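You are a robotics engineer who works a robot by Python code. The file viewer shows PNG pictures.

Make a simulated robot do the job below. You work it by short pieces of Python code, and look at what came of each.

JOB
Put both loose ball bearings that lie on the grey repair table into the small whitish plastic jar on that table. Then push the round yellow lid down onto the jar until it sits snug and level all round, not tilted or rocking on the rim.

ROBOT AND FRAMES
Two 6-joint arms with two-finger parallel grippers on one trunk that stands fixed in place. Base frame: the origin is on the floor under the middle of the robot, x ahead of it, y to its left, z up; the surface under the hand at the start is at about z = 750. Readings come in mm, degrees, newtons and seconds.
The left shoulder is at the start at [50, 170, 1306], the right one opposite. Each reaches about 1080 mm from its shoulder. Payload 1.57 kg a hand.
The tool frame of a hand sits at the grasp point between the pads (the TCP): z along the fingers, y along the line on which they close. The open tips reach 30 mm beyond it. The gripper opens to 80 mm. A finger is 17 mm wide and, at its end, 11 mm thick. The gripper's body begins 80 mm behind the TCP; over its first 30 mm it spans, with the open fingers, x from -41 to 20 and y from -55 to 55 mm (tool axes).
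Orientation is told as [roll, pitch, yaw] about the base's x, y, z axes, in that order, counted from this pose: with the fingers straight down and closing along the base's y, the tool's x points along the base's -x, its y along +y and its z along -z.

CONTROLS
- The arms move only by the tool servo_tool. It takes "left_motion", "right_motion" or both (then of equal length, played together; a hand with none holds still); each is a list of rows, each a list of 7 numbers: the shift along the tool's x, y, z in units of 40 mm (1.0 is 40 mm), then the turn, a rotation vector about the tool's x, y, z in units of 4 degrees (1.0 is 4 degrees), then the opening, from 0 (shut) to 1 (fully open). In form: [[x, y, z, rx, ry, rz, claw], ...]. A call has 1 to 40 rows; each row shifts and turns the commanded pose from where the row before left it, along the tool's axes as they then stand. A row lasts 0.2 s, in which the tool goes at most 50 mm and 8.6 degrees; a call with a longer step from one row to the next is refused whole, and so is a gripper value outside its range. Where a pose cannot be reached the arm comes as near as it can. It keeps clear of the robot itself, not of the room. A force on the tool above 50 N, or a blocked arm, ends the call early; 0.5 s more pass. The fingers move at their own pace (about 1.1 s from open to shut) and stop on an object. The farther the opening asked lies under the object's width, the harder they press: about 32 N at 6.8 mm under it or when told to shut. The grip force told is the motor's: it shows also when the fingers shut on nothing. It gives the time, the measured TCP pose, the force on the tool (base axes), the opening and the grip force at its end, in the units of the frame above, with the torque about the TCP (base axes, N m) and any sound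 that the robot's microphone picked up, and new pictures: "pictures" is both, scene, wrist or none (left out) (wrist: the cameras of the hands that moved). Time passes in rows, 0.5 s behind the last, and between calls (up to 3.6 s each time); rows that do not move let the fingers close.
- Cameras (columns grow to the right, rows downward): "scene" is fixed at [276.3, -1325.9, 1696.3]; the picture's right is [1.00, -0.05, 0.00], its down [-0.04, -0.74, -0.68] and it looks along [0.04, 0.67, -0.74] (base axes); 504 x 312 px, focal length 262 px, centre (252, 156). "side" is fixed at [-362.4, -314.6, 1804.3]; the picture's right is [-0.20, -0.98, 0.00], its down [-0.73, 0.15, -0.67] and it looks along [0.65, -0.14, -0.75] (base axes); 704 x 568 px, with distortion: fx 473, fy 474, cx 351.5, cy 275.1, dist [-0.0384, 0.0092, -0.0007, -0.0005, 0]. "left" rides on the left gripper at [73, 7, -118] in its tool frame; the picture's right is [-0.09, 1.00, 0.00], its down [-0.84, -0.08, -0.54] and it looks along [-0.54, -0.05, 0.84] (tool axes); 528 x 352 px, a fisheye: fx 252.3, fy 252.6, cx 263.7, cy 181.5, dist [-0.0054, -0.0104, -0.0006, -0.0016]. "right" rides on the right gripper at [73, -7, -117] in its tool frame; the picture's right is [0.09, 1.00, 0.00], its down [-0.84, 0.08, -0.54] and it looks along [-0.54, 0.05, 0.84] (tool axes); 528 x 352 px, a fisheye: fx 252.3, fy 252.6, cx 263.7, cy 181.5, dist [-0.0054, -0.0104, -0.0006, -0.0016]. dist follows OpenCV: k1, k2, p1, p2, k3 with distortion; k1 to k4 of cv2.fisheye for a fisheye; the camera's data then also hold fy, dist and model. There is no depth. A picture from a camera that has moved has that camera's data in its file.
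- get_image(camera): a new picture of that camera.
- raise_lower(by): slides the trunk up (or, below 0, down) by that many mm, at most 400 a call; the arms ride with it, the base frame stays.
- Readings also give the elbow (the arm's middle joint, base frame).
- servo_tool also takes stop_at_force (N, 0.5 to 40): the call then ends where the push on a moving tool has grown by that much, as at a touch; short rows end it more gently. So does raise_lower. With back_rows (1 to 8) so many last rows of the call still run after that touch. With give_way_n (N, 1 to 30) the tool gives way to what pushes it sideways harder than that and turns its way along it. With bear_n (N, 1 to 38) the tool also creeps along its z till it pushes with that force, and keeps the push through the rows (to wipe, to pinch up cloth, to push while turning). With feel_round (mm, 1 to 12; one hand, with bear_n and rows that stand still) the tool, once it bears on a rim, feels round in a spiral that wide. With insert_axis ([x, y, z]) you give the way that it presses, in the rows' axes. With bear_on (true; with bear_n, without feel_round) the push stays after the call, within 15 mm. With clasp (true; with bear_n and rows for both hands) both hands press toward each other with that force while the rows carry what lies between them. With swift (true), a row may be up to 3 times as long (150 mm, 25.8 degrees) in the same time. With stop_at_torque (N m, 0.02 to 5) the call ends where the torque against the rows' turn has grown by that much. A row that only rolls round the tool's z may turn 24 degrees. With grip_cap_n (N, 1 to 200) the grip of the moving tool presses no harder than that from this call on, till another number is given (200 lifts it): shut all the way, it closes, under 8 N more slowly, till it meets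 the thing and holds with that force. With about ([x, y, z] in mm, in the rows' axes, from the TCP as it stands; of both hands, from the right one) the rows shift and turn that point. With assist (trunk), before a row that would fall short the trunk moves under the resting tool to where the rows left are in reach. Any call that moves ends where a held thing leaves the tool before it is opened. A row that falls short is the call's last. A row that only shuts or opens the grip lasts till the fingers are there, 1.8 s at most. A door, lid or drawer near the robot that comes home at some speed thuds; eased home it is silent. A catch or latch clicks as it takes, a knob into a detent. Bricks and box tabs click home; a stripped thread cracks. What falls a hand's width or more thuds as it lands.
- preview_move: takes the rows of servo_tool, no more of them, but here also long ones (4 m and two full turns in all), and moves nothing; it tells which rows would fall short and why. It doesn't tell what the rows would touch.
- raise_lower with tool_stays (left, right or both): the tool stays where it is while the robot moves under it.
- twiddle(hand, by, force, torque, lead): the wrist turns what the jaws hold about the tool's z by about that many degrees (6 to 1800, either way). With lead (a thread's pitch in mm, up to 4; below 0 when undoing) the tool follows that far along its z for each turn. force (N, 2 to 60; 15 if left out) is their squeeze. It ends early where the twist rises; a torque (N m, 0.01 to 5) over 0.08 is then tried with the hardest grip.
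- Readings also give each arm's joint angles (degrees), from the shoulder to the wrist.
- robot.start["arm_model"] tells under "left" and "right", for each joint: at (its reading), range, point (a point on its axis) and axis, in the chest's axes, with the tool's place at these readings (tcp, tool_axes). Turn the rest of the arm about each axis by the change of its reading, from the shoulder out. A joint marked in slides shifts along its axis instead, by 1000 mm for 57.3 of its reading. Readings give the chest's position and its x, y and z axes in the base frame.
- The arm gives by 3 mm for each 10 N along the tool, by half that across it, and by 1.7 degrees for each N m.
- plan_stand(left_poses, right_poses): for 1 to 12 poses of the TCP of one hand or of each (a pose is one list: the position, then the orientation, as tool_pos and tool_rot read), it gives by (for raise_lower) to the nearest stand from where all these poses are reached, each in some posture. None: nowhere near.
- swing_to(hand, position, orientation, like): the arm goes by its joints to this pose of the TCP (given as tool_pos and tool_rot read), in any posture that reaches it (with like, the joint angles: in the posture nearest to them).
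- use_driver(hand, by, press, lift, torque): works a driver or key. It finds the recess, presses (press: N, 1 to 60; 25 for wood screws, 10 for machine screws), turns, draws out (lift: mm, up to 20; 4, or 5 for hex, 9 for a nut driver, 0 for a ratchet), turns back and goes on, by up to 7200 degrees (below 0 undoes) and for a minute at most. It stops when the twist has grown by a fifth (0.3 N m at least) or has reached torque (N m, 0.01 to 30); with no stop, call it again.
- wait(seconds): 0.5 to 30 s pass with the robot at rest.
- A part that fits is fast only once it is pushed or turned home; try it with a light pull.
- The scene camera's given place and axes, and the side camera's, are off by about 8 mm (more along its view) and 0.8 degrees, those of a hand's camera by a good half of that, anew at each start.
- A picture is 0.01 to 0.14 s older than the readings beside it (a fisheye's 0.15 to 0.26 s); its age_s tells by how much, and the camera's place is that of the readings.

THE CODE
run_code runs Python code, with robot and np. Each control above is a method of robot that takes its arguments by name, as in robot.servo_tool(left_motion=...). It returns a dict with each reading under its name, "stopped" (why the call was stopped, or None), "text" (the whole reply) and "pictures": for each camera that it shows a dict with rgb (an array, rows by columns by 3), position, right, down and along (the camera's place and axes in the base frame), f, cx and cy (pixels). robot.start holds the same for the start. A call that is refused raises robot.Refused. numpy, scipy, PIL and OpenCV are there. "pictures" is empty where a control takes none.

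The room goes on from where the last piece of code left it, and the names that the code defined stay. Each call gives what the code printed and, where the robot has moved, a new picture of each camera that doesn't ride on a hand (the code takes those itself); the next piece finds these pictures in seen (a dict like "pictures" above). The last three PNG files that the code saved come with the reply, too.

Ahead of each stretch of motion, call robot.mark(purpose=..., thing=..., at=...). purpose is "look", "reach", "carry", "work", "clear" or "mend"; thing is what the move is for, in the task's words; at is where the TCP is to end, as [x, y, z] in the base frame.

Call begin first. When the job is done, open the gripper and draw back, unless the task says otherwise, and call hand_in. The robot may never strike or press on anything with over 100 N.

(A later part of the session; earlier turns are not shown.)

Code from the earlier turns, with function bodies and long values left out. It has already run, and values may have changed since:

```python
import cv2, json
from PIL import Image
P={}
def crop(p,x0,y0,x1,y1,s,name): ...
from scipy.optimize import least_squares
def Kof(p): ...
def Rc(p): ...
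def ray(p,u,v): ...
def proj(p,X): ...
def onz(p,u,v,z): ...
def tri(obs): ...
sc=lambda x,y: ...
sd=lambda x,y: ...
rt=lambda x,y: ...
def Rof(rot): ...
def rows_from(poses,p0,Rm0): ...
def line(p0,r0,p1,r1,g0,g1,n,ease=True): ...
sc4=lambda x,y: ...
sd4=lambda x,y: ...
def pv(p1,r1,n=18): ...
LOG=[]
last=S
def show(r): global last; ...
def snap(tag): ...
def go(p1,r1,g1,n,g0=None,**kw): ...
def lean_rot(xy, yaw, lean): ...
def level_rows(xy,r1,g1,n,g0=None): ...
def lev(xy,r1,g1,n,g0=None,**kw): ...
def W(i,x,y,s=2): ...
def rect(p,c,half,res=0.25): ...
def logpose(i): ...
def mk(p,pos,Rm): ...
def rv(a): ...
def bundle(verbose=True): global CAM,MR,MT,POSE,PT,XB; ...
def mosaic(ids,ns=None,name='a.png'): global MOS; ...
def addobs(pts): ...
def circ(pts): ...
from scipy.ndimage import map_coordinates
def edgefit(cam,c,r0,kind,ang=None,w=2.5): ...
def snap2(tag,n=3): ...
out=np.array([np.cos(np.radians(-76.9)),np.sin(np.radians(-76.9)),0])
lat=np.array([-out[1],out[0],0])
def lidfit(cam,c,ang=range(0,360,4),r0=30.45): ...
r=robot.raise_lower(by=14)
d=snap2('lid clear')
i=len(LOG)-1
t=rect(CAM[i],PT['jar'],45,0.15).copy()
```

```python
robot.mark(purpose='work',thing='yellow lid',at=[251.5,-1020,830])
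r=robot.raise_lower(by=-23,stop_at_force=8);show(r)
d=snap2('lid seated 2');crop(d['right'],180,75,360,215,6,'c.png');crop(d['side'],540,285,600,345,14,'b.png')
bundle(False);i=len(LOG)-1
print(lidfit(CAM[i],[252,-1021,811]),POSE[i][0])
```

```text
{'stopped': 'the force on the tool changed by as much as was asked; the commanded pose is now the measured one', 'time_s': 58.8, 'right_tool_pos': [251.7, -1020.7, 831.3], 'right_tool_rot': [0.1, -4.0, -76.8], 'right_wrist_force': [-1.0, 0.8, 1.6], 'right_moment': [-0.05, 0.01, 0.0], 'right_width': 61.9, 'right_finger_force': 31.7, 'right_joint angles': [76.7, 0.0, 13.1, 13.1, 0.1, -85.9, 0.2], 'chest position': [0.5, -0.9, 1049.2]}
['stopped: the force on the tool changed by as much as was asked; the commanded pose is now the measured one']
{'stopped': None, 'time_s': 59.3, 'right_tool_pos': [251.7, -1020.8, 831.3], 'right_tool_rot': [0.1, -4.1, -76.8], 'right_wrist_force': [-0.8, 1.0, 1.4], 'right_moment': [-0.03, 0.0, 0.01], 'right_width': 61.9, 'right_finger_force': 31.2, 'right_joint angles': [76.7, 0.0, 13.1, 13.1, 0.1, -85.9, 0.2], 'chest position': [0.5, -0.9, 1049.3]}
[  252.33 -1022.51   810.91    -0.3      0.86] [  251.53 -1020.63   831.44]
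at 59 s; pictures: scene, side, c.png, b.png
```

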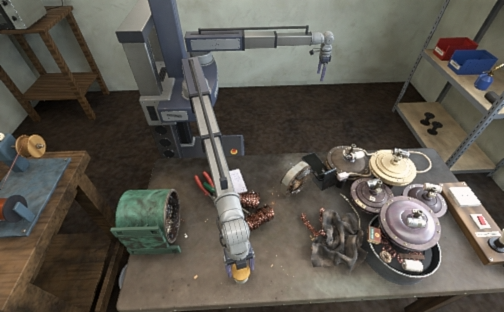

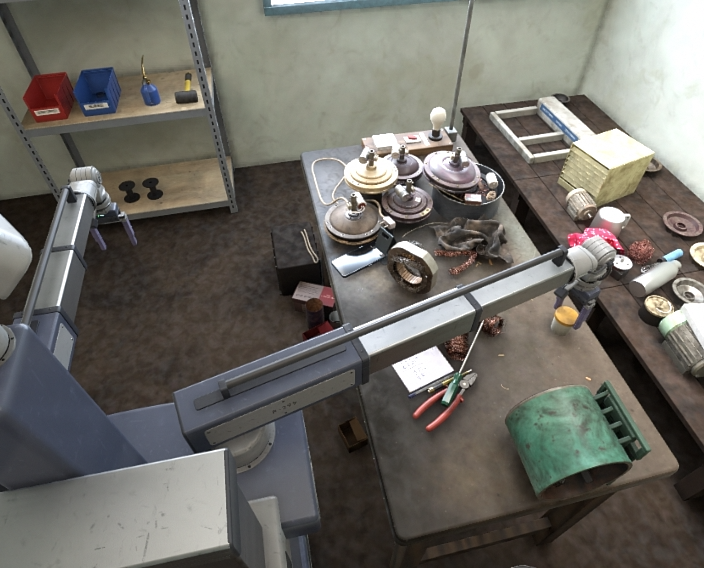

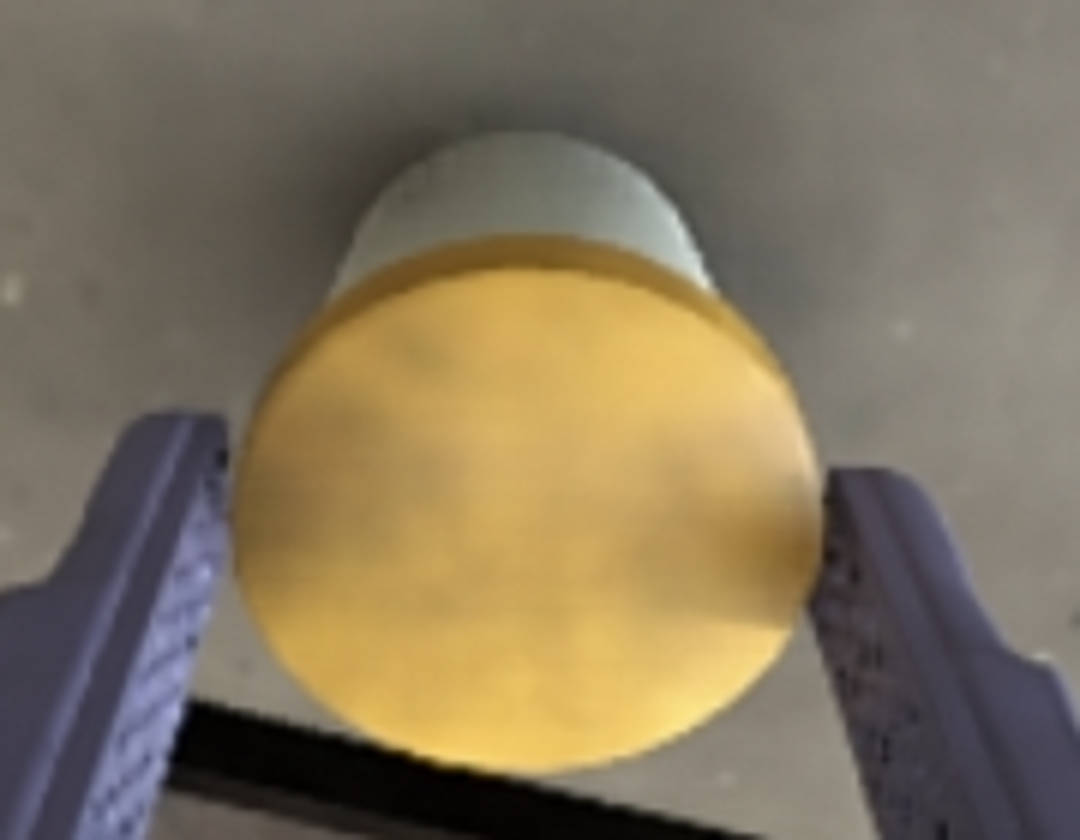

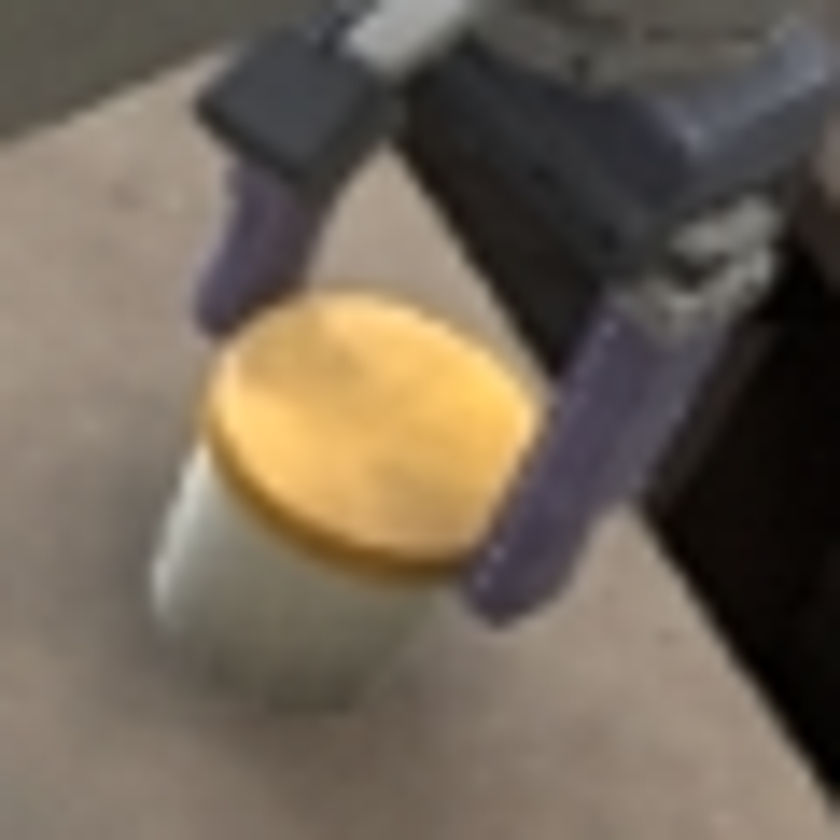

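```python
robot.mark(purpose='reach',thing='top of the yellow lid',at=[252.5,-1023.5,841])
r=robot.servo_tool(right_motion=[[0,0,0,0,0,0,0.9]]);show(r)
r=robot.raise_lower(by=17);show(r)
d=snap('released lid');crop(d['right'],180,75,360,215,6,'a.png')
if last['right_tool_pos'][2]>844:
    p=np.array(last['right_tool_pos'])+3*out
    r=lev(p[:2],last['right_tool_rot'],0.2,4,g0=0.7)
    r=robot.raise_lower(by=-12,stop_at_force=5);show(r)
    d=snap2('touch top');crop(d['right'],180,75,360,215,6,'c.png');crop(d['side'],540,285,600,345,14,'b.png')
```

```text
{'stopped': None, 'time_s': 60.0, 'right_tool_pos': [252.1, -1020.7, 831.2], 'right_tool_rot': [0.1, -4.0, -76.8], 'right_wrist_force': [1.1, 0.3, 0.8], 'right_moment': [0.03, -0.03, -0.01], 'right_width': 72.0, 'right_finger_force': 0.1, 'right_joint angles': [76.6, 0.0, 13.1, 13.1, 0.1, -85.9, 0.3], 'chest position': [0.6, -1.0, 1049.3]}
["right joints allow a turn about the tool's z of: [170.0, -170.0]"]
{'stopped': None, 'time_s': 60.9, 'right_tool_pos': [253.1, -1022.5, 848.1], 'right_tool_rot': [0.1, -4.0, -76.8], 'right_wrist_force': [0.2, 0.2, 0.6], 'right_moment': [0.01, 0.04, 0.0], 'right_width': 72.0, 'right_finger_force': 0.0, 'right_joint angles': [76.7, 0.0, 13.1, 13.1, 0.1, -86.0, 0.2], 'chest position': [-0.2, -1.5, 1067.0]}
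{'stopped': None, 'time_s': 62.4, 'right_tool_pos': [253.7, -1021.4, 847.4], 'right_tool_rot': [0.0, -4.2, -76.9], 'right_wrist_force': [-0.4, 0.7, -0.3], 'right_moment': [0.02, 0.01, -0.02], 'right_width': 16.4, 'right_finger_force': 0.1, 'right_joint angles': [76.6, 0.0, 13.1, 13.1, 0.0, -85.7, 0.3], 'chest position': [-0.2, -1.5, 1067.0]}
["right joints allow a turn about the tool's z of: [170.0, -170.0]"]
{'stopped': 'the force on the tool changed by as much as was asked; the commanded pose is now the measured one', 'time_s': 63.7, 'right_tool_pos': [253.6, -1023.1, 841.4], 'right_tool_rot': [0.0, -4.2, -76.9], 'right_wrist_force': [-0.1, 1.1, -0.4], 'right_moment': [0.02, -0.01, 0.0], 'right_width': 16.4, 'right_finger_force': 0.0, 'right_joint angles': [76.6, 0.0, 13.1, 13.1, 0.0, -85.8, 0.3], 'chest position': [1.1, -0.9, 1062.2]}
['stopped: the force on the tool changed by as much as was asked; the commanded pose is now the measured one']
{'stopped': None, 'time_s': 64.2, 'right_tool_pos': [253.6, -1023.1, 841.4], 'right_tool_rot': [0.0, -4.2, -76.9], 'right_wrist_force': [-0.2, 0.1, 0.2], 'right_moment': [0.01, 0.02, 0.0], 'right_width': 16.4, 'right_finger_force': 0.0, 'right_joint angles': [76.6, 0.0, 13.1, 13.1, 0.0, -85.8, 0.3], 'chest position': [1.2, -0.9, 1062.2]}
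at 64 s; pictures: scene, side, a.png, c.png, b.png
```

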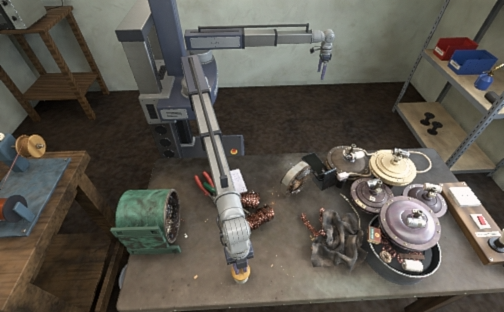

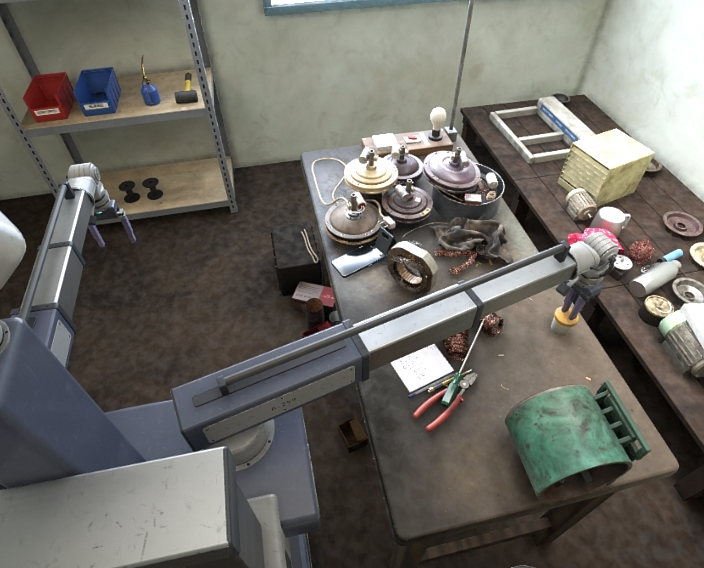

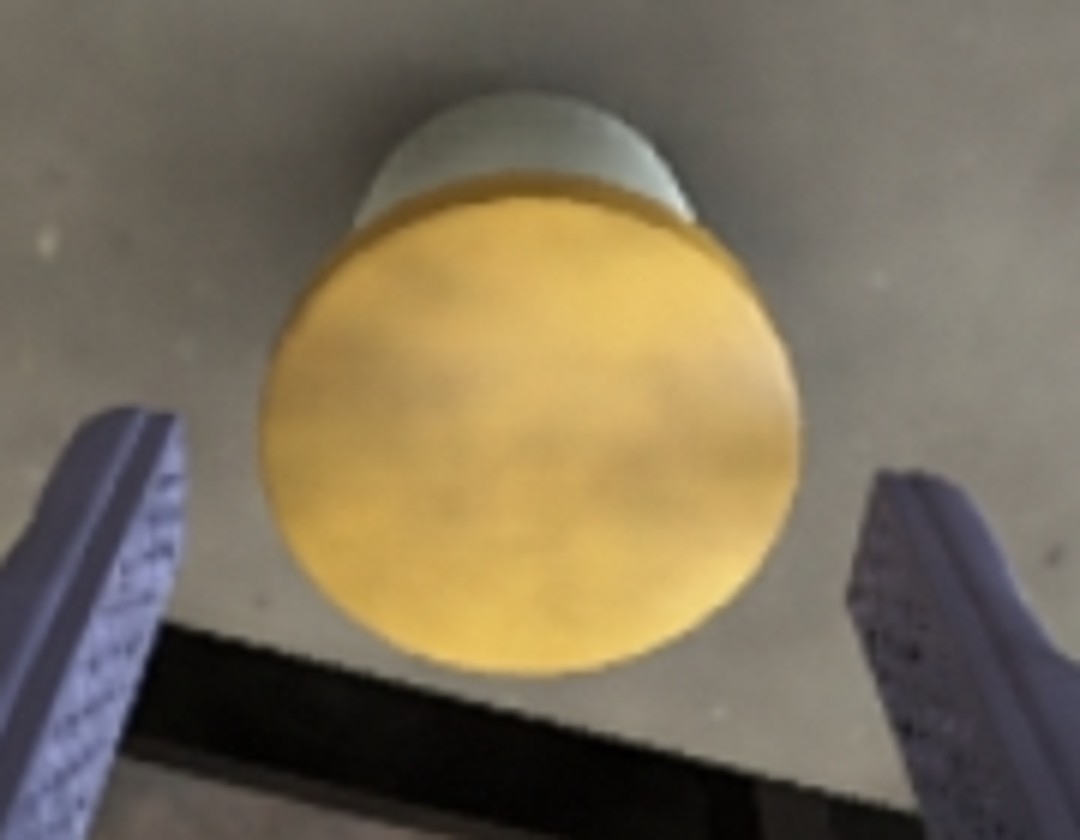

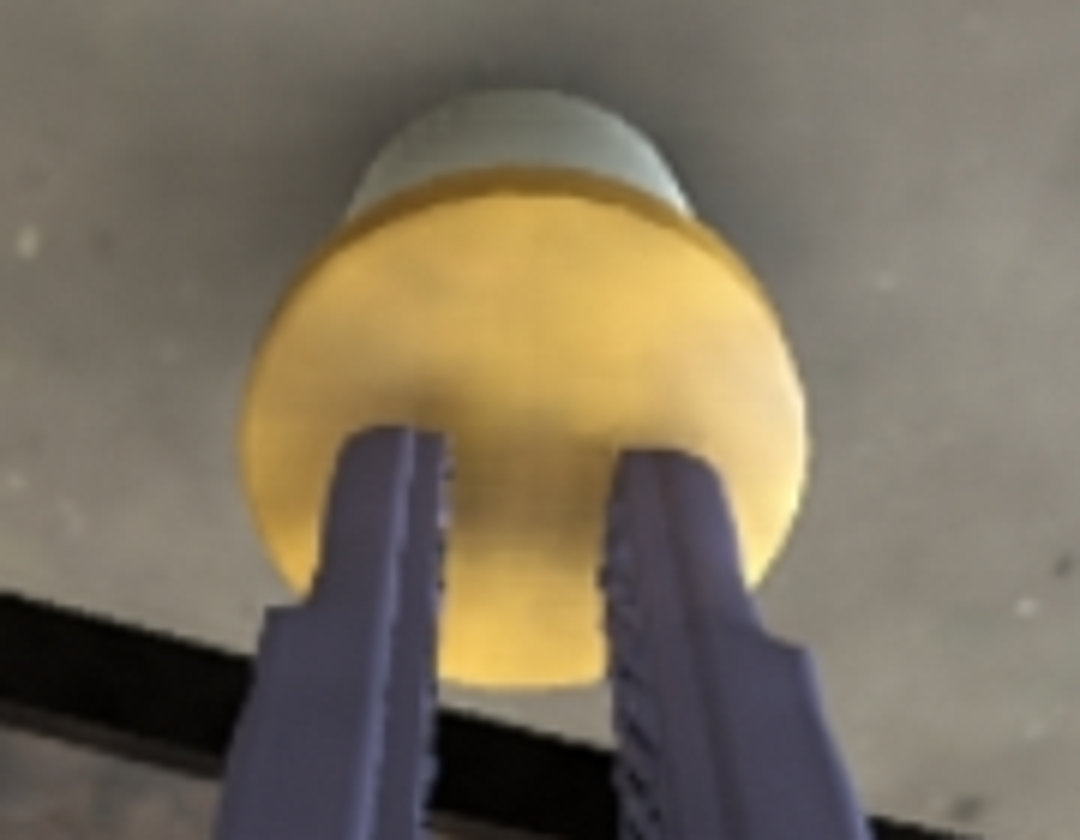

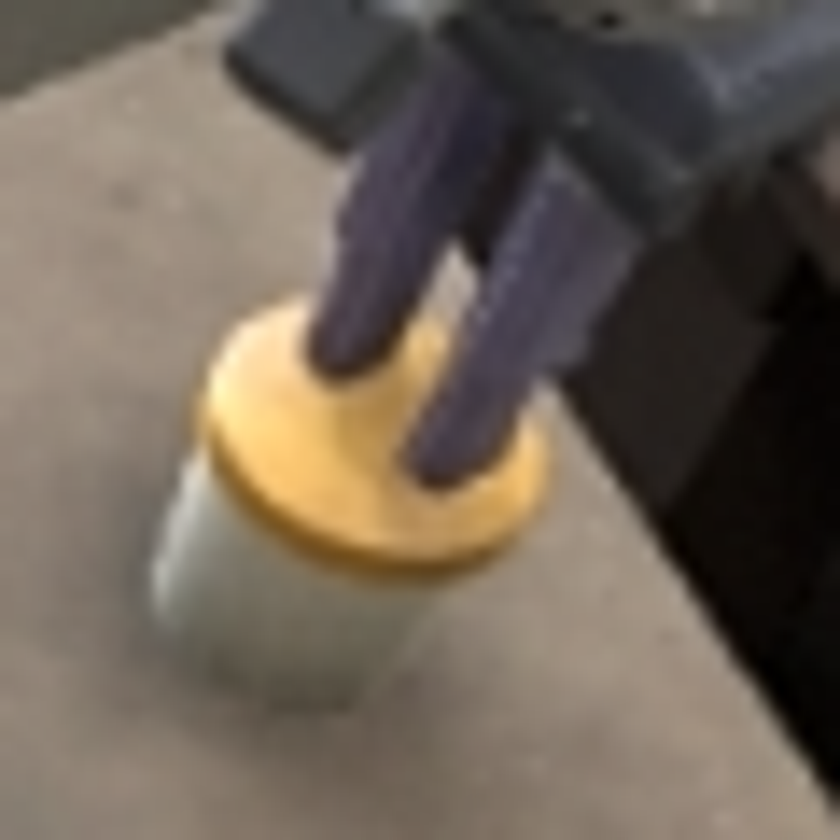

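```python
robot.mark(purpose='work',thing='yellow lid',at=[253,-1023,840])
r=robot.raise_lower(by=-5,stop_at_force=40);show(r)
d=snap2('press top');crop(d['right'],180,75,360,215,6,'c.png');crop(d['side'],540,285,600,345,14,'b.png')
```

```text
{'stopped': None, 'time_s': 65.1, 'right_tool_pos': [251.6, -1021.2, 840.9], 'right_tool_rot': [0.0, -4.4, -76.9], 'right_wrist_force': [1.6, -4.3, 37.0], 'right_moment': [0.07, -0.02, -0.01], 'right_width': 16.4, 'right_finger_force': 0.0, 'right_joint angles': [76.6, 0.0, 13.2, 13.2, 0.0, -85.7, 0.3], 'chest position': [-1.0, 3.3, 1057.5]}
{'stopped': None, 'time_s': 65.6, 'right_tool_pos': [251.6, -1021.0, 840.8], 'right_tool_rot': [0.0, -4.3, -76.9], 'right_wrist_force': [2.6, -3.5, 39.2], 'right_moment': [0.1, 0.02, 0.03], 'right_width': 16.4, 'right_finger_force': 0.1, 'right_joint angles': [76.6, 0.0, 13.2, 13.2, 0.0, -85.7, 0.3], 'chest position': [-1.1, 3.5, 1057.2]}
at 66 s; pictures: scene, side, c.png, b.png
```

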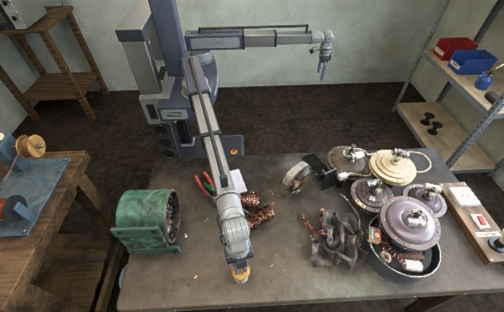

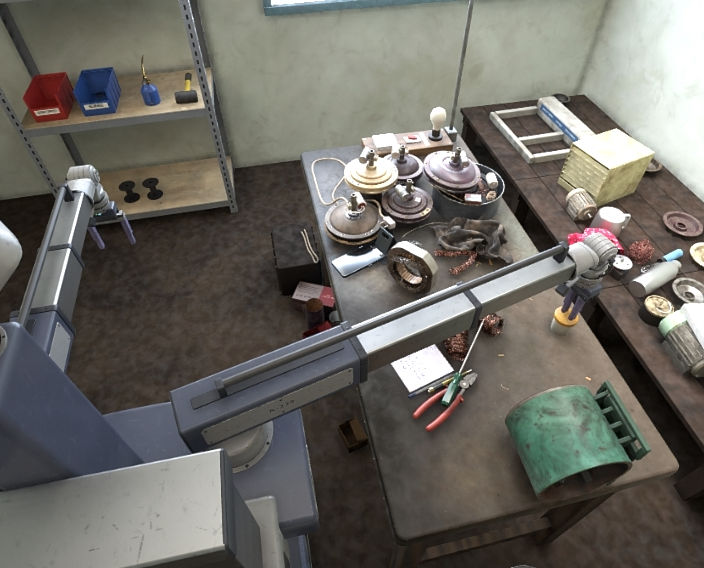

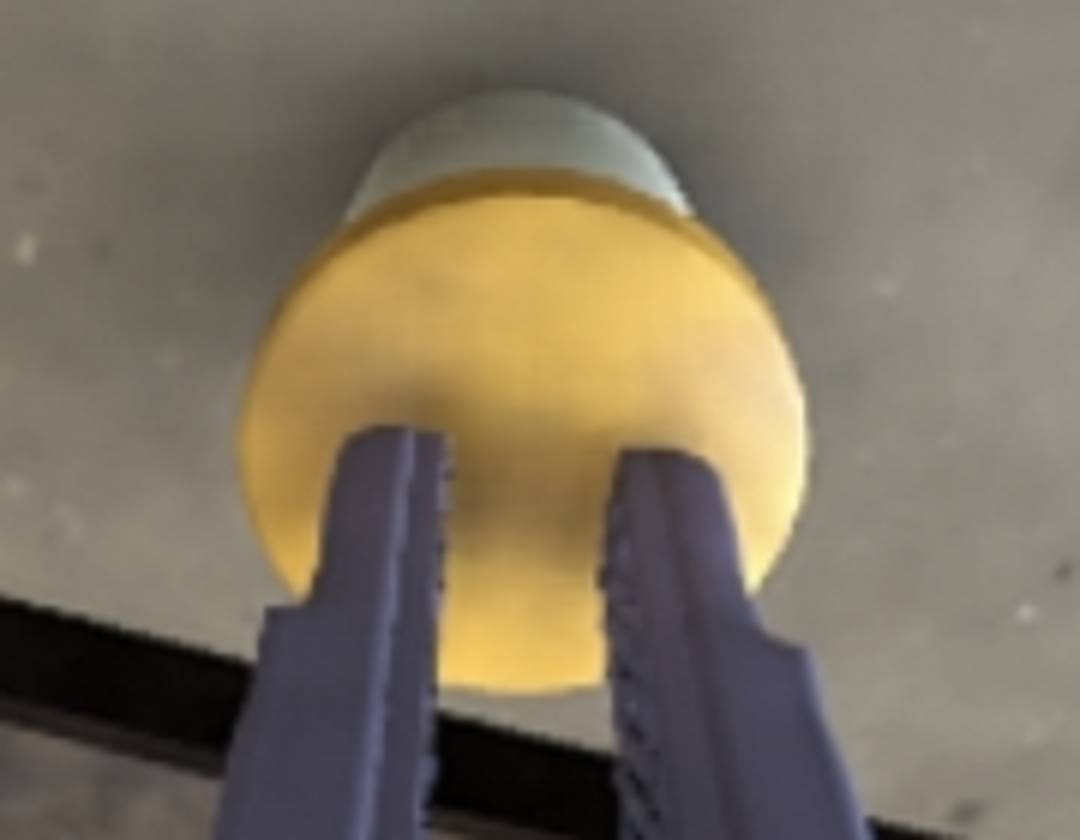

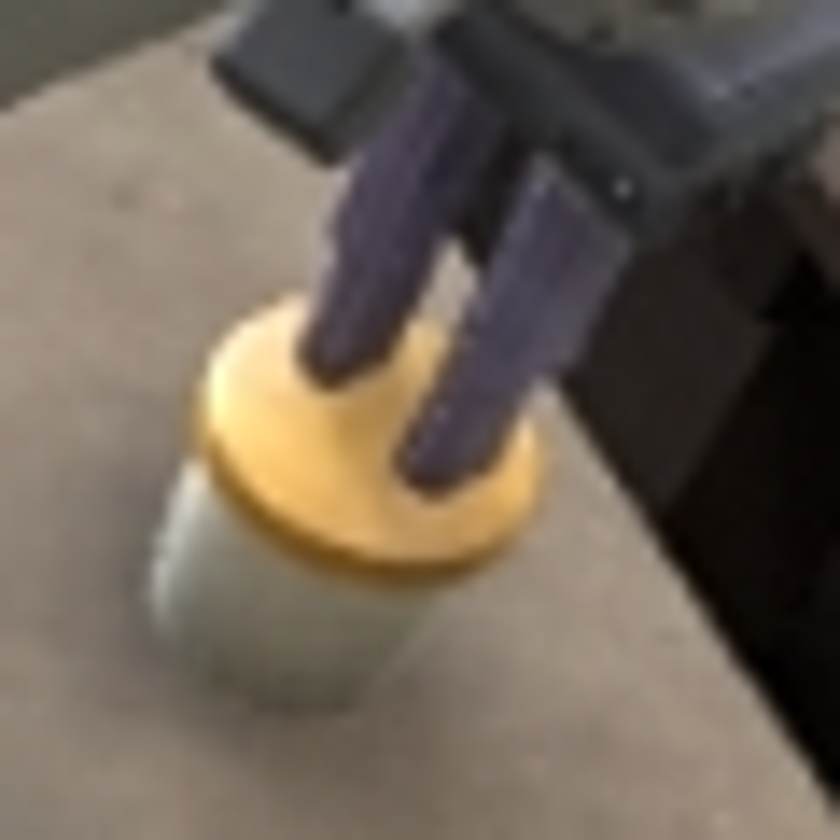

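```python
robot.mark(purpose='reach',thing='yellow lid',at=[252,-1020,833])
r=robot.raise_lower(by=11);show(r)
d=snap('after press');bundle(False);i=len(LOG)-1
e=edgefit(CAM[i],[252,-1021,810.6],30.45,'red',ang=list(range(0,200,4))+list(range(270,296,3)));D=e[0]-POSE[i][0];print(e,D@out,D@lat)
p=np.array(last['right_tool_pos'])+(D@out-1.5)*out+(D@lat)*lat
r=lev(p[:2],last['right_tool_rot'],0.9,4,g0=0.4)
assert r is not None and last['right_width']>68
r=robot.raise_lower(by=-14,stop_at_force=4);show(r)
d=snap('around lid');crop(d['right'],180,75,360,215,6,'a.png')
assert r['stopped'] is None
r=robot.servo_tool(right_motion=[[0,0,0,0,0,0,0.62]],grip_cap_n=14);show(r)
d0=snap('regrip')
robot.mark(purpose='work',thing='yellow lid',at=[252,-1020,838])
r=robot.raise_lower(by=5,stop_at_force=4);show(r)
d=snap2('pull 2')
Image.fromarray(np.hstack([np.asarray(L['right']['rgb']).astype(np.uint8)[80:210,200:335] for L in LOG[-2:]])).resize((270*5,130*5),Image.BICUBIC).save('c.png')
Image.fromarray(np.hstack([np.asarray(L['side']['rgb']).astype(np.uint8)[290:345,540:595] for L in LOG[-2:]])).resize((110*12,55*12),Image.BICUBIC).save('b.png')
```

```text
{'stopped': None, 'time_s': 66.5, 'right_tool_pos': [252.4, -1022.0, 845.1], 'right_tool_rot': [0.0, -4.1, -76.8], 'right_wrist_force': [0.2, 0.7, 0.1], 'right_moment': [0.0, 0.01, 0.01], 'right_width': 16.4, 'right_finger_force': 0.1, 'right_joint angles': [76.6, 0.0, 13.1, 13.1, 0.0, -85.8, 0.3], 'chest position': [-0.9, -2.1, 1067.1]}
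(array([  252.09, -1019.81,   810.6 ]), np.float64(30.25), 0.14, 59) -2.7725941769260265 -0.4575280011216673
{'stopped': None, 'time_s': 68.1, 'right_tool_pos': [251.5, -1020.4, 847.0], 'right_tool_rot': [0.0, -3.9, -76.9], 'right_wrist_force': [0.1, 0.6, -0.9], 'right_moment': [0.0, 0.01, -0.01], 'right_width': 72.0, 'right_finger_force': 0.0, 'right_joint angles': [76.7, 0.0, 13.1, 13.1, 0.0, -86.0, 0.3], 'chest position': [-0.9, -2.2, 1067.3]}
["right joints allow a turn about the tool's z of: [170.0, -170.0]"]
{'stopped': None, 'time_s': 69.7, 'right_tool_pos': [252.3, -1018.3, 834.1], 'right_tool_rot': [0.0, -3.9, -76.9], 'right_wrist_force': [-0.2, 0.8, -0.1], 'right_moment': [-0.01, 0.02, -0.03], 'right_width': 72.0, 'right_finger_force': 0.0, 'right_joint angles': [76.6, 0.0, 13.1, 13.1, 0.0, -86.0, 0.3], 'chest position': [0.1, -1.5, 1052.9]}
{'stopped': None, 'time_s': 70.8, 'right_tool_pos': [252.2, -1019.3, 833.8], 'right_tool_rot': [-0.2, -4.3, -76.9], 'right_wrist_force': [-0.1, 0.7, 0.0], 'right_moment': [-0.02, 0.02, 0.0], 'right_width': 62.7, 'right_finger_force': 11.0, 'right_joint angles': [76.6, 0.0, 13.1, 13.1, -0.2, -85.7, 0.3], 'chest position': [0.2, -0.2, 1053.1]}
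["right joints allow a turn about the tool's z of: [170.0, -170.0]"]
{'stopped': None, 'time_s': 71.8, 'right_tool_pos': [250.7, -1019.0, 837.9], 'right_tool_rot': [-0.1, -4.3, -76.9], 'right_wrist_force': [-0.4, -1.0, -0.1], 'right_moment': [-0.03, 0.0, -0.02], 'right_width': 62.7, 'right_finger_force': 12.0, 'right_joint angles': [76.6, 0.0, 13.0, 13.0, -0.2, -85.7, 0.3], 'chest position': [1.1, -1.5, 1058.7]}
{'stopped': None, 'time_s': 72.3, 'right_tool_pos': [251.0, -1018.9, 837.8], 'right_tool_rot': [-0.2, -4.3, -76.9], 'right_wrist_force': [-0.2, 0.8, -0.4], 'right_moment': [-0.01, -0.03, -0.02], 'right_width': 62.7, 'right_finger_force': 11.3, 'right_joint angles': [76.6, 0.0, 13.0, 13.0, -0.2, -85.7, 0.3], 'chest position': [1.1, -1.5, 1058.7]}
at 72 s; pictures: scene, side, a.png, c.png, b.png
```

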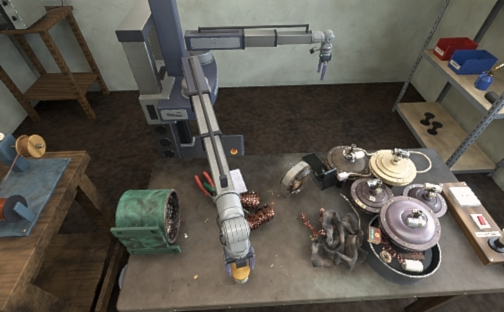

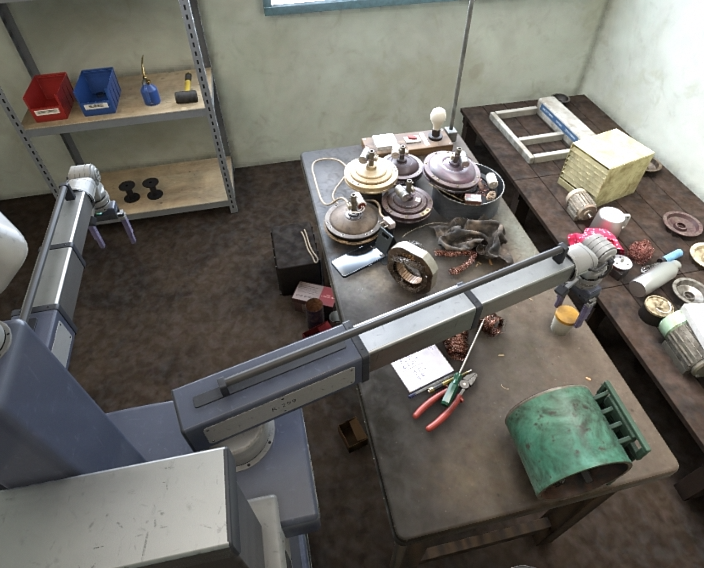

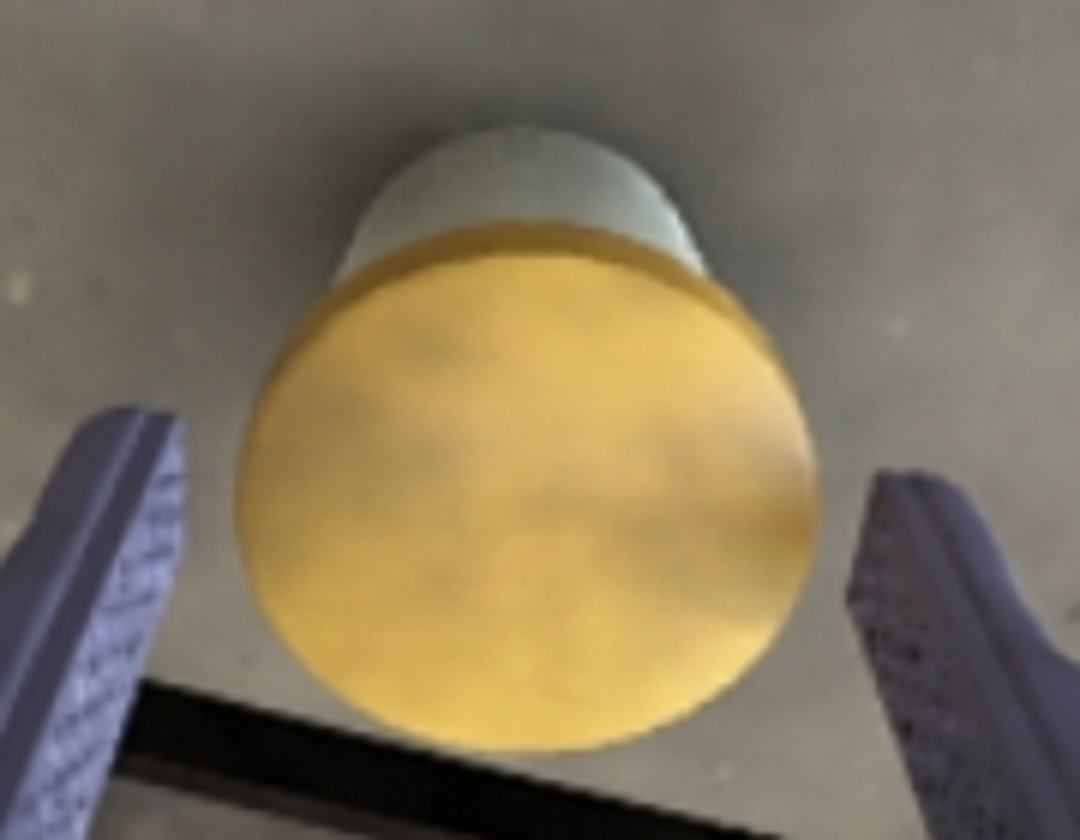

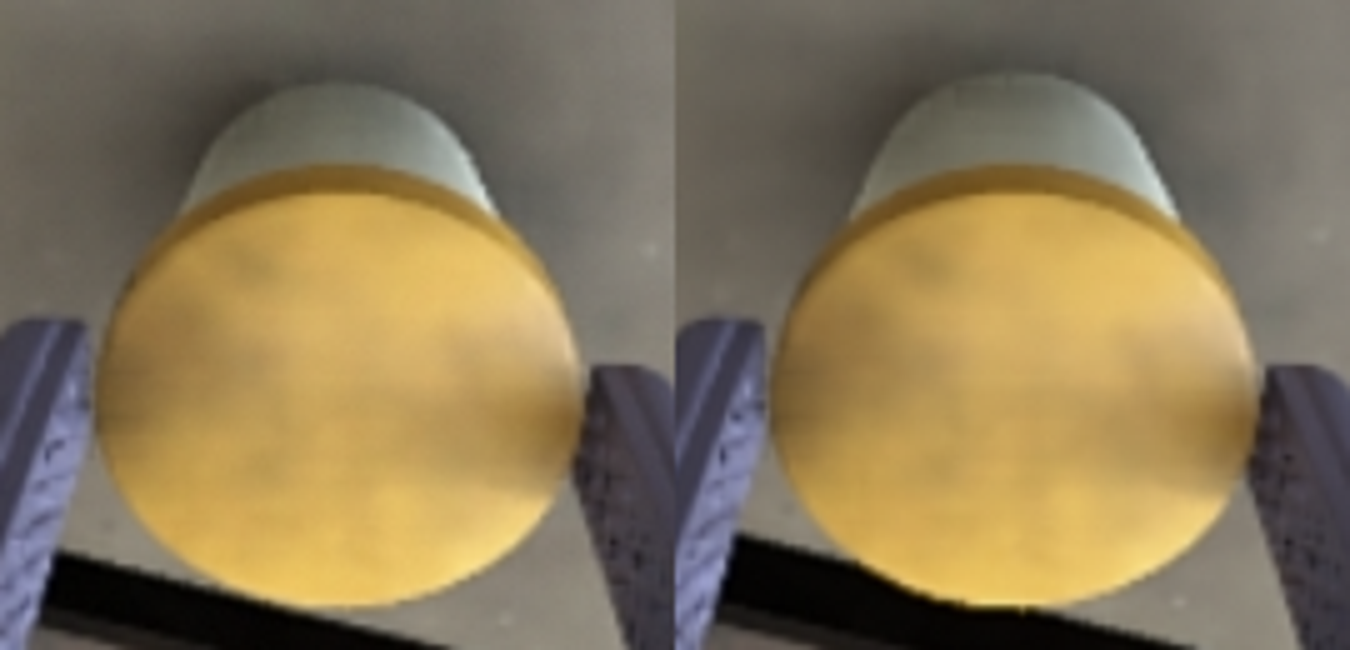

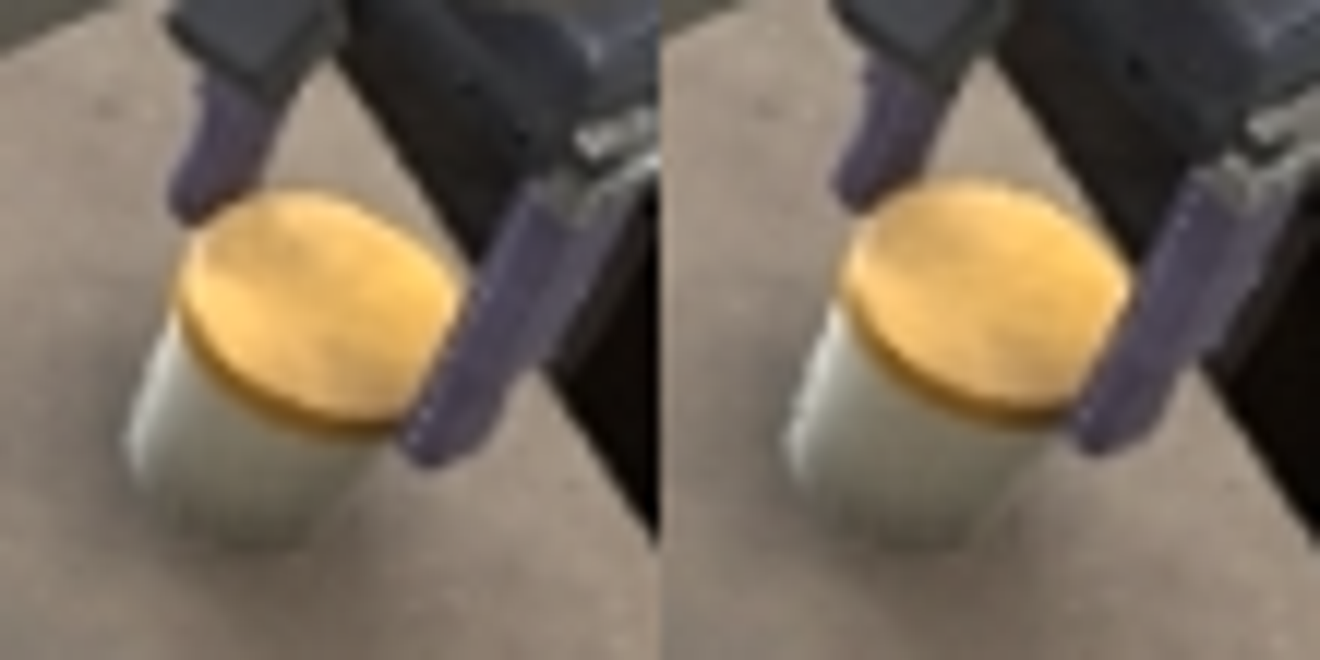

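```python
robot.mark(purpose='mend',thing='yellow lid',at=[251.5,-1019,852])
r=robot.servo_tool(right_motion=[[0,0,0,0,0,0,0.55]],grip_cap_n=200);show(r)
r=robot.raise_lower(by=14);show(r)
d=snap('lid clear 2');crop(d['right'],180,75,360,215,6,'a.png')
robot.mark(purpose='work',thing='yellow lid',at=[251.5,-1019,833])
r=robot.raise_lower(by=-22,stop_at_force=8);show(r)
d=snap2('lid seated 3');crop(d['right'],180,75,360,215,6,'c.png');crop(d['side'],540,285,600,345,14,'b.png')
bundle(False);i=len(LOG)-1
print(lidfit(CAM[i],[252,-1020,811]),POSE[i][0])
```

```text
{'stopped': None, 'time_s': 72.9, 'right_tool_pos': [251.2, -1019.3, 838.9], 'right_tool_rot': [-0.2, -4.1, -76.8], 'right_wrist_force': [0.4, 0.4, 0.9], 'right_moment': [0.01, 0.04, 0.01], 'right_width': 62.0, 'right_finger_force': 30.5, 'right_joint angles': [76.6, 0.0, 13.1, 13.1, -0.2, -85.8, 0.3], 'chest position': [1.1, -1.5, 1058.7]}
["right joints allow a turn about the tool's z of: [170.0, -170.0]"]
{'stopped': None, 'time_s': 73.8, 'right_tool_pos': [252.4, -1018.1, 851.5], 'right_tool_rot': [-0.1, -4.1, -76.8], 'right_wrist_force': [0.6, -0.3, 0.3], 'right_moment': [0.0, -0.05, 0.01], 'right_width': 62.0, 'right_finger_force': 30.7, 'right_joint angles': [76.6, 0.0, 13.1, 13.1, -0.2, -85.8, 0.3], 'chest position': [-0.4, -1.5, 1073.4]}
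{'stopped': 'the force on the tool changed by as much as was asked; the commanded pose is now the measured one', 'time_s': 75.9, 'right_tool_pos': [251.9, -1017.5, 832.7], 'right_tool_rot': [-0.2, -4.1, -76.8], 'right_wrist_force': [-1.4, 0.6, 0.9], 'right_moment': [-0.01, 0.02, -0.02], 'right_width': 62.0, 'right_finger_force': 30.8, 'right_joint angles': [76.6, 0.0, 13.0, 13.0, -0.2, -85.8, 0.3], 'chest position': [0.2, -0.4, 1053.3]}
['stopped: the force on the tool changed by as much as was asked; the commanded pose is now the measured one']
{'stopped': None, 'time_s': 76.4, 'right_tool_pos': [251.9, -1017.6, 832.7], 'right_tool_rot': [-0.2, -4.1, -76.8], 'right_wrist_force': [0.4, -0.4, 1.6], 'right_moment': [-0.02, 0.0, -0.02], 'right_width': 62.0, 'right_finger_force': 30.6, 'right_joint angles': [76.6, 0.0, 13.0, 13.0, -0.2, -85.8, 0.3], 'chest position': [0.3, -0.4, 1053.3]}
[  252.52 -1019.63   811.21    -0.18     0.25] [  251.85 -1017.84   833.62]
at 76 s; pictures: scene, side, a.png, c.png, b.png
```

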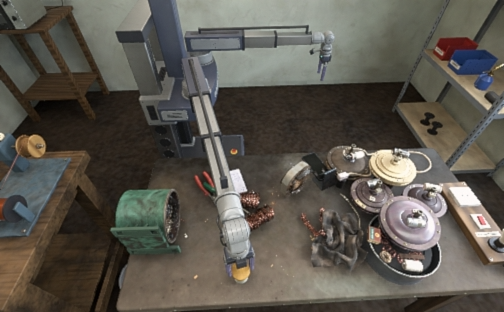

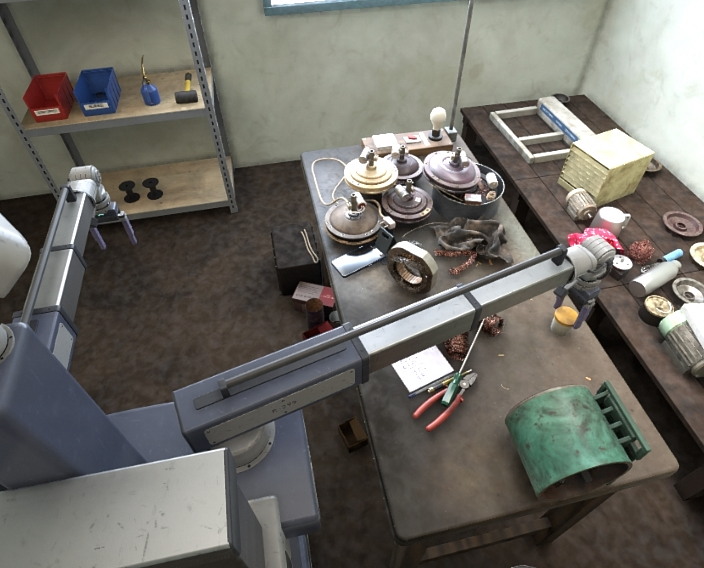

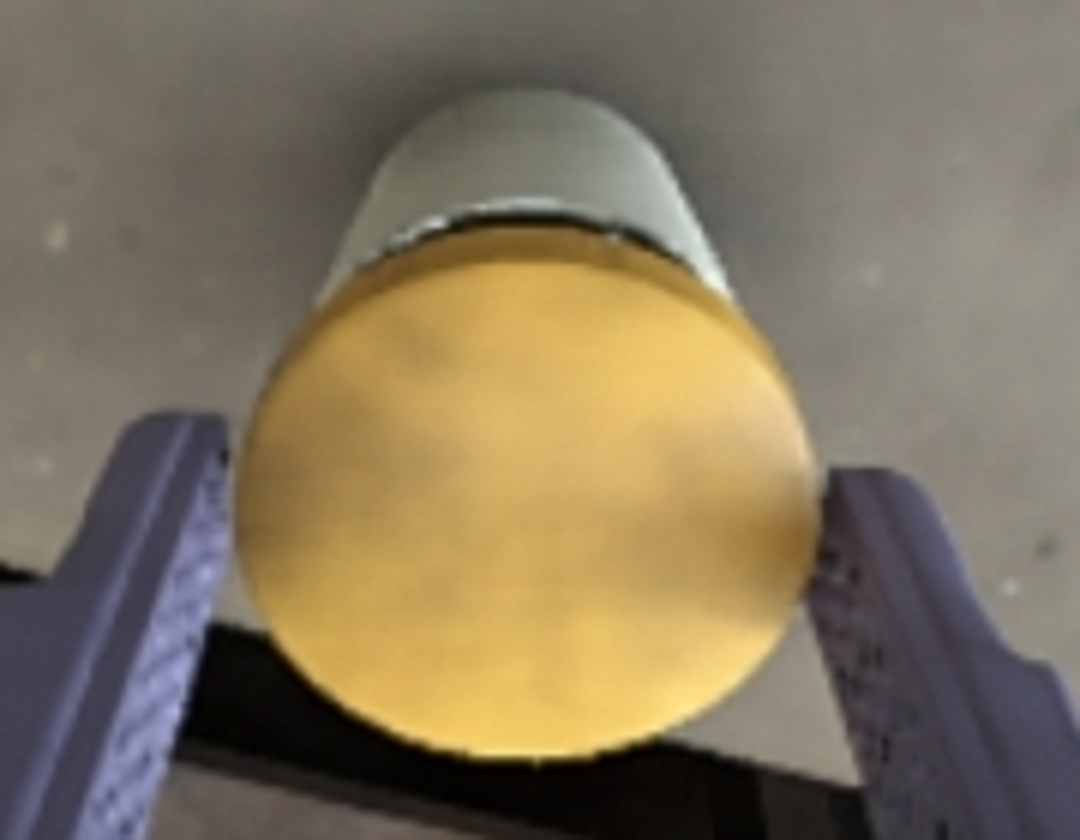

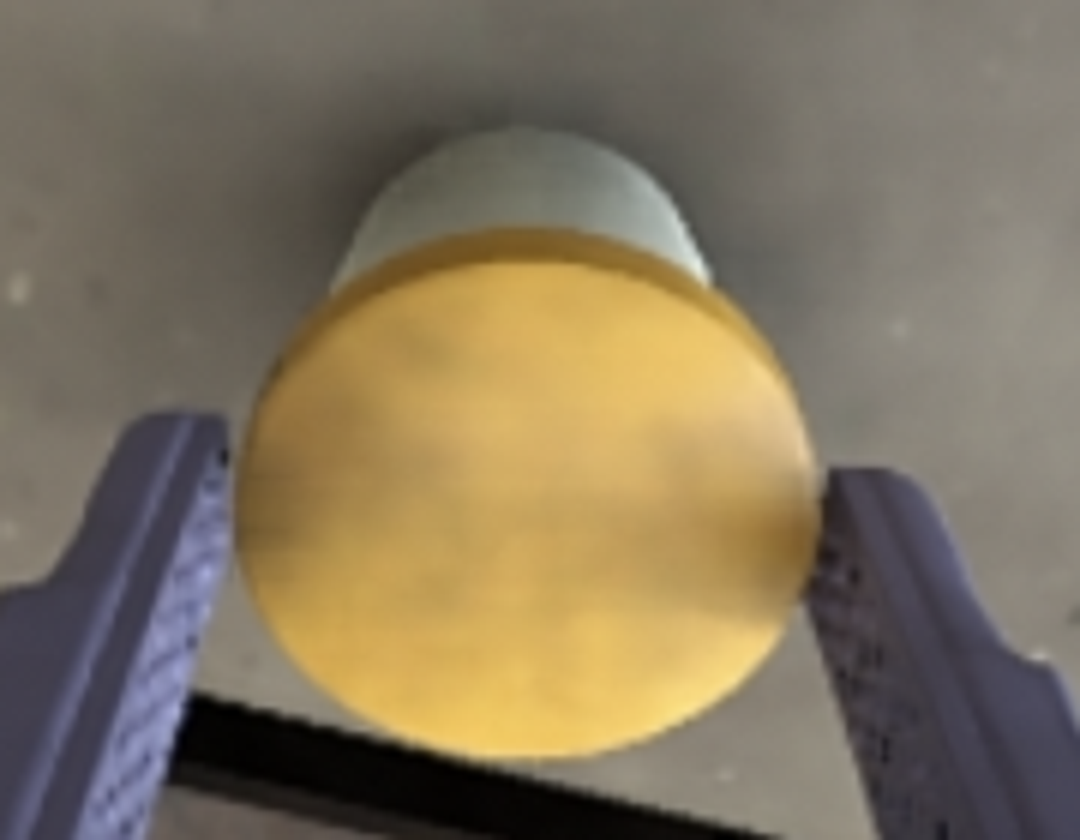

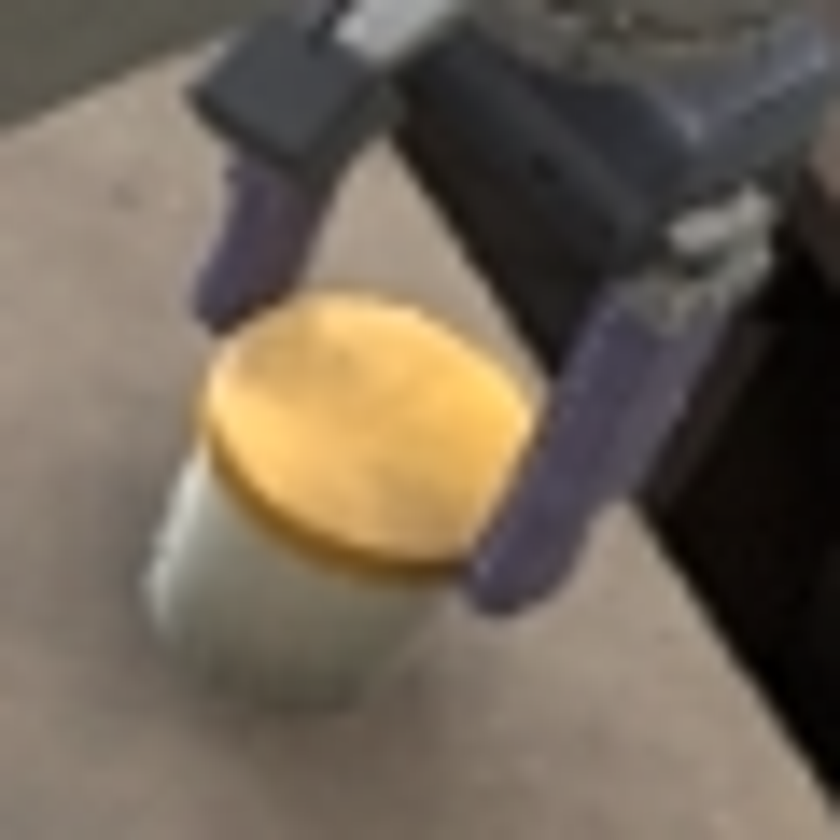

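```python
robot.mark(purpose='work',thing='yellow lid',at=[252,-1018,831])
r=robot.raise_lower(by=-4.5,stop_at_force=30);show(r)
f=r['right_wrist_force'][2]
robot.mark(purpose='clear',thing='yellow lid',at=[252,-1018,930])
if f>12:
    r=robot.raise_lower(by=2);show(r)
r=robot.servo_tool(right_motion=[[0,0,0,0,0,0,1.0]]);show(r)
d=snap('final open')
r=robot.raise_lower(by=100);show(r)
d=snap2('final');crop(d['right'],0,0,528,352,2,'c.png');crop(d['side'],540,285,600,345,14,'b.png')
bundle(False);i=len(LOG)-1
print(lidfit(CAM[i-1],[252,-1020,811]),lidfit(CAM[i],[252,-1020,811]))
a=np.asarray(P['scene']['rgb']).astype(np.uint8)[140:312,90:504];b=np.asarray(d['scene']['rgb']).astype(np.uint8)[140:312,90:504]
Image.fromarray(np.vstack([a,b])).resize((414*3,344*3),Image.BICUBIC).save('a.png')
```

```text
{'stopped': None, 'time_s': 77.5, 'right_tool_pos': [251.1, -1018.2, 831.5], 'right_tool_rot': [-0.2, -4.4, -77.0], 'right_wrist_force': [1.5, -1.0, 21.4], 'right_moment': [-0.08, 0.0, -0.01], 'right_width': 62.0, 'right_finger_force': 30.9, 'right_joint angles': [76.6, 0.0, 13.0, 13.0, -0.1, -85.6, 0.3], 'chest position': [-0.5, 2.1, 1048.9]}
{'stopped': None, 'time_s': 78.0, 'right_tool_pos': [251.2, -1018.4, 831.6], 'right_tool_rot': [-0.1, -4.2, -76.9], 'right_wrist_force': [0.6, -0.1, 11.4], 'right_moment': [-0.04, -0.03, 0.0], 'right_width': 62.0, 'right_finger_force': 30.8, 'right_joint angles': [76.6, 0.0, 13.0, 13.0, -0.2, -85.7, 0.3], 'chest position': [-0.1, 0.1, 1051.4]}
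{'stopped': None, 'time_s': 79.2, 'right_tool_pos': [252.1, -1019.5, 830.0], 'right_tool_rot': [-0.1, -4.1, -76.9], 'right_wrist_force': [0.5, 0.4, -0.1], 'right_moment': [0.02, 0.01, -0.02], 'right_width': 80.2, 'right_finger_force': 0.1, 'right_joint angles': [76.6, 0.0, 13.1, 13.1, -0.2, -85.7, 0.3], 'chest position': [0.3, -0.1, 1050.2]}
["right joints allow a turn about the tool's z of: [170.0, -170.0]"]
{'stopped': None, 'time_s': 80.9, 'right_tool_pos': [251.7, -1017.9, 930.7], 'right_tool_rot': [-0.1, -4.1, -76.9], 'right_wrist_force': [0.6, 0.3, 0.3], 'right_moment': [0.02, 0.01, 0.01], 'right_width': 80.2, 'right_finger_force': 0.0, 'right_joint angles': [76.6, 0.0, 13.0, 13.0, -0.2, -85.7, 0.4], 'chest position': [1.1, -1.3, 1152.1]}
{'stopped': None, 'time_s': 81.5, 'right_tool_pos': [251.6, -1017.9, 930.8], 'right_tool_rot': [-0.1, -4.1, -76.9], 'right_wrist_force': [-0.7, 0.4, 0.1], 'right_moment': [0.02, 0.0, 0.01], 'right_width': 80.2, 'right_finger_force': 0.1, 'right_joint angles': [76.6, 0.0, 13.0, 13.0, -0.2, -85.7, 0.4], 'chest position': [1.0, -1.3, 1152.1]}
[  252.23 -1020.76   809.93    -0.07     1.61] [  251.79 -1019.61   811.02    -0.37     0.4 ]
at 81 s; pictures: scene, side, c.png, b.png, a.png
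```

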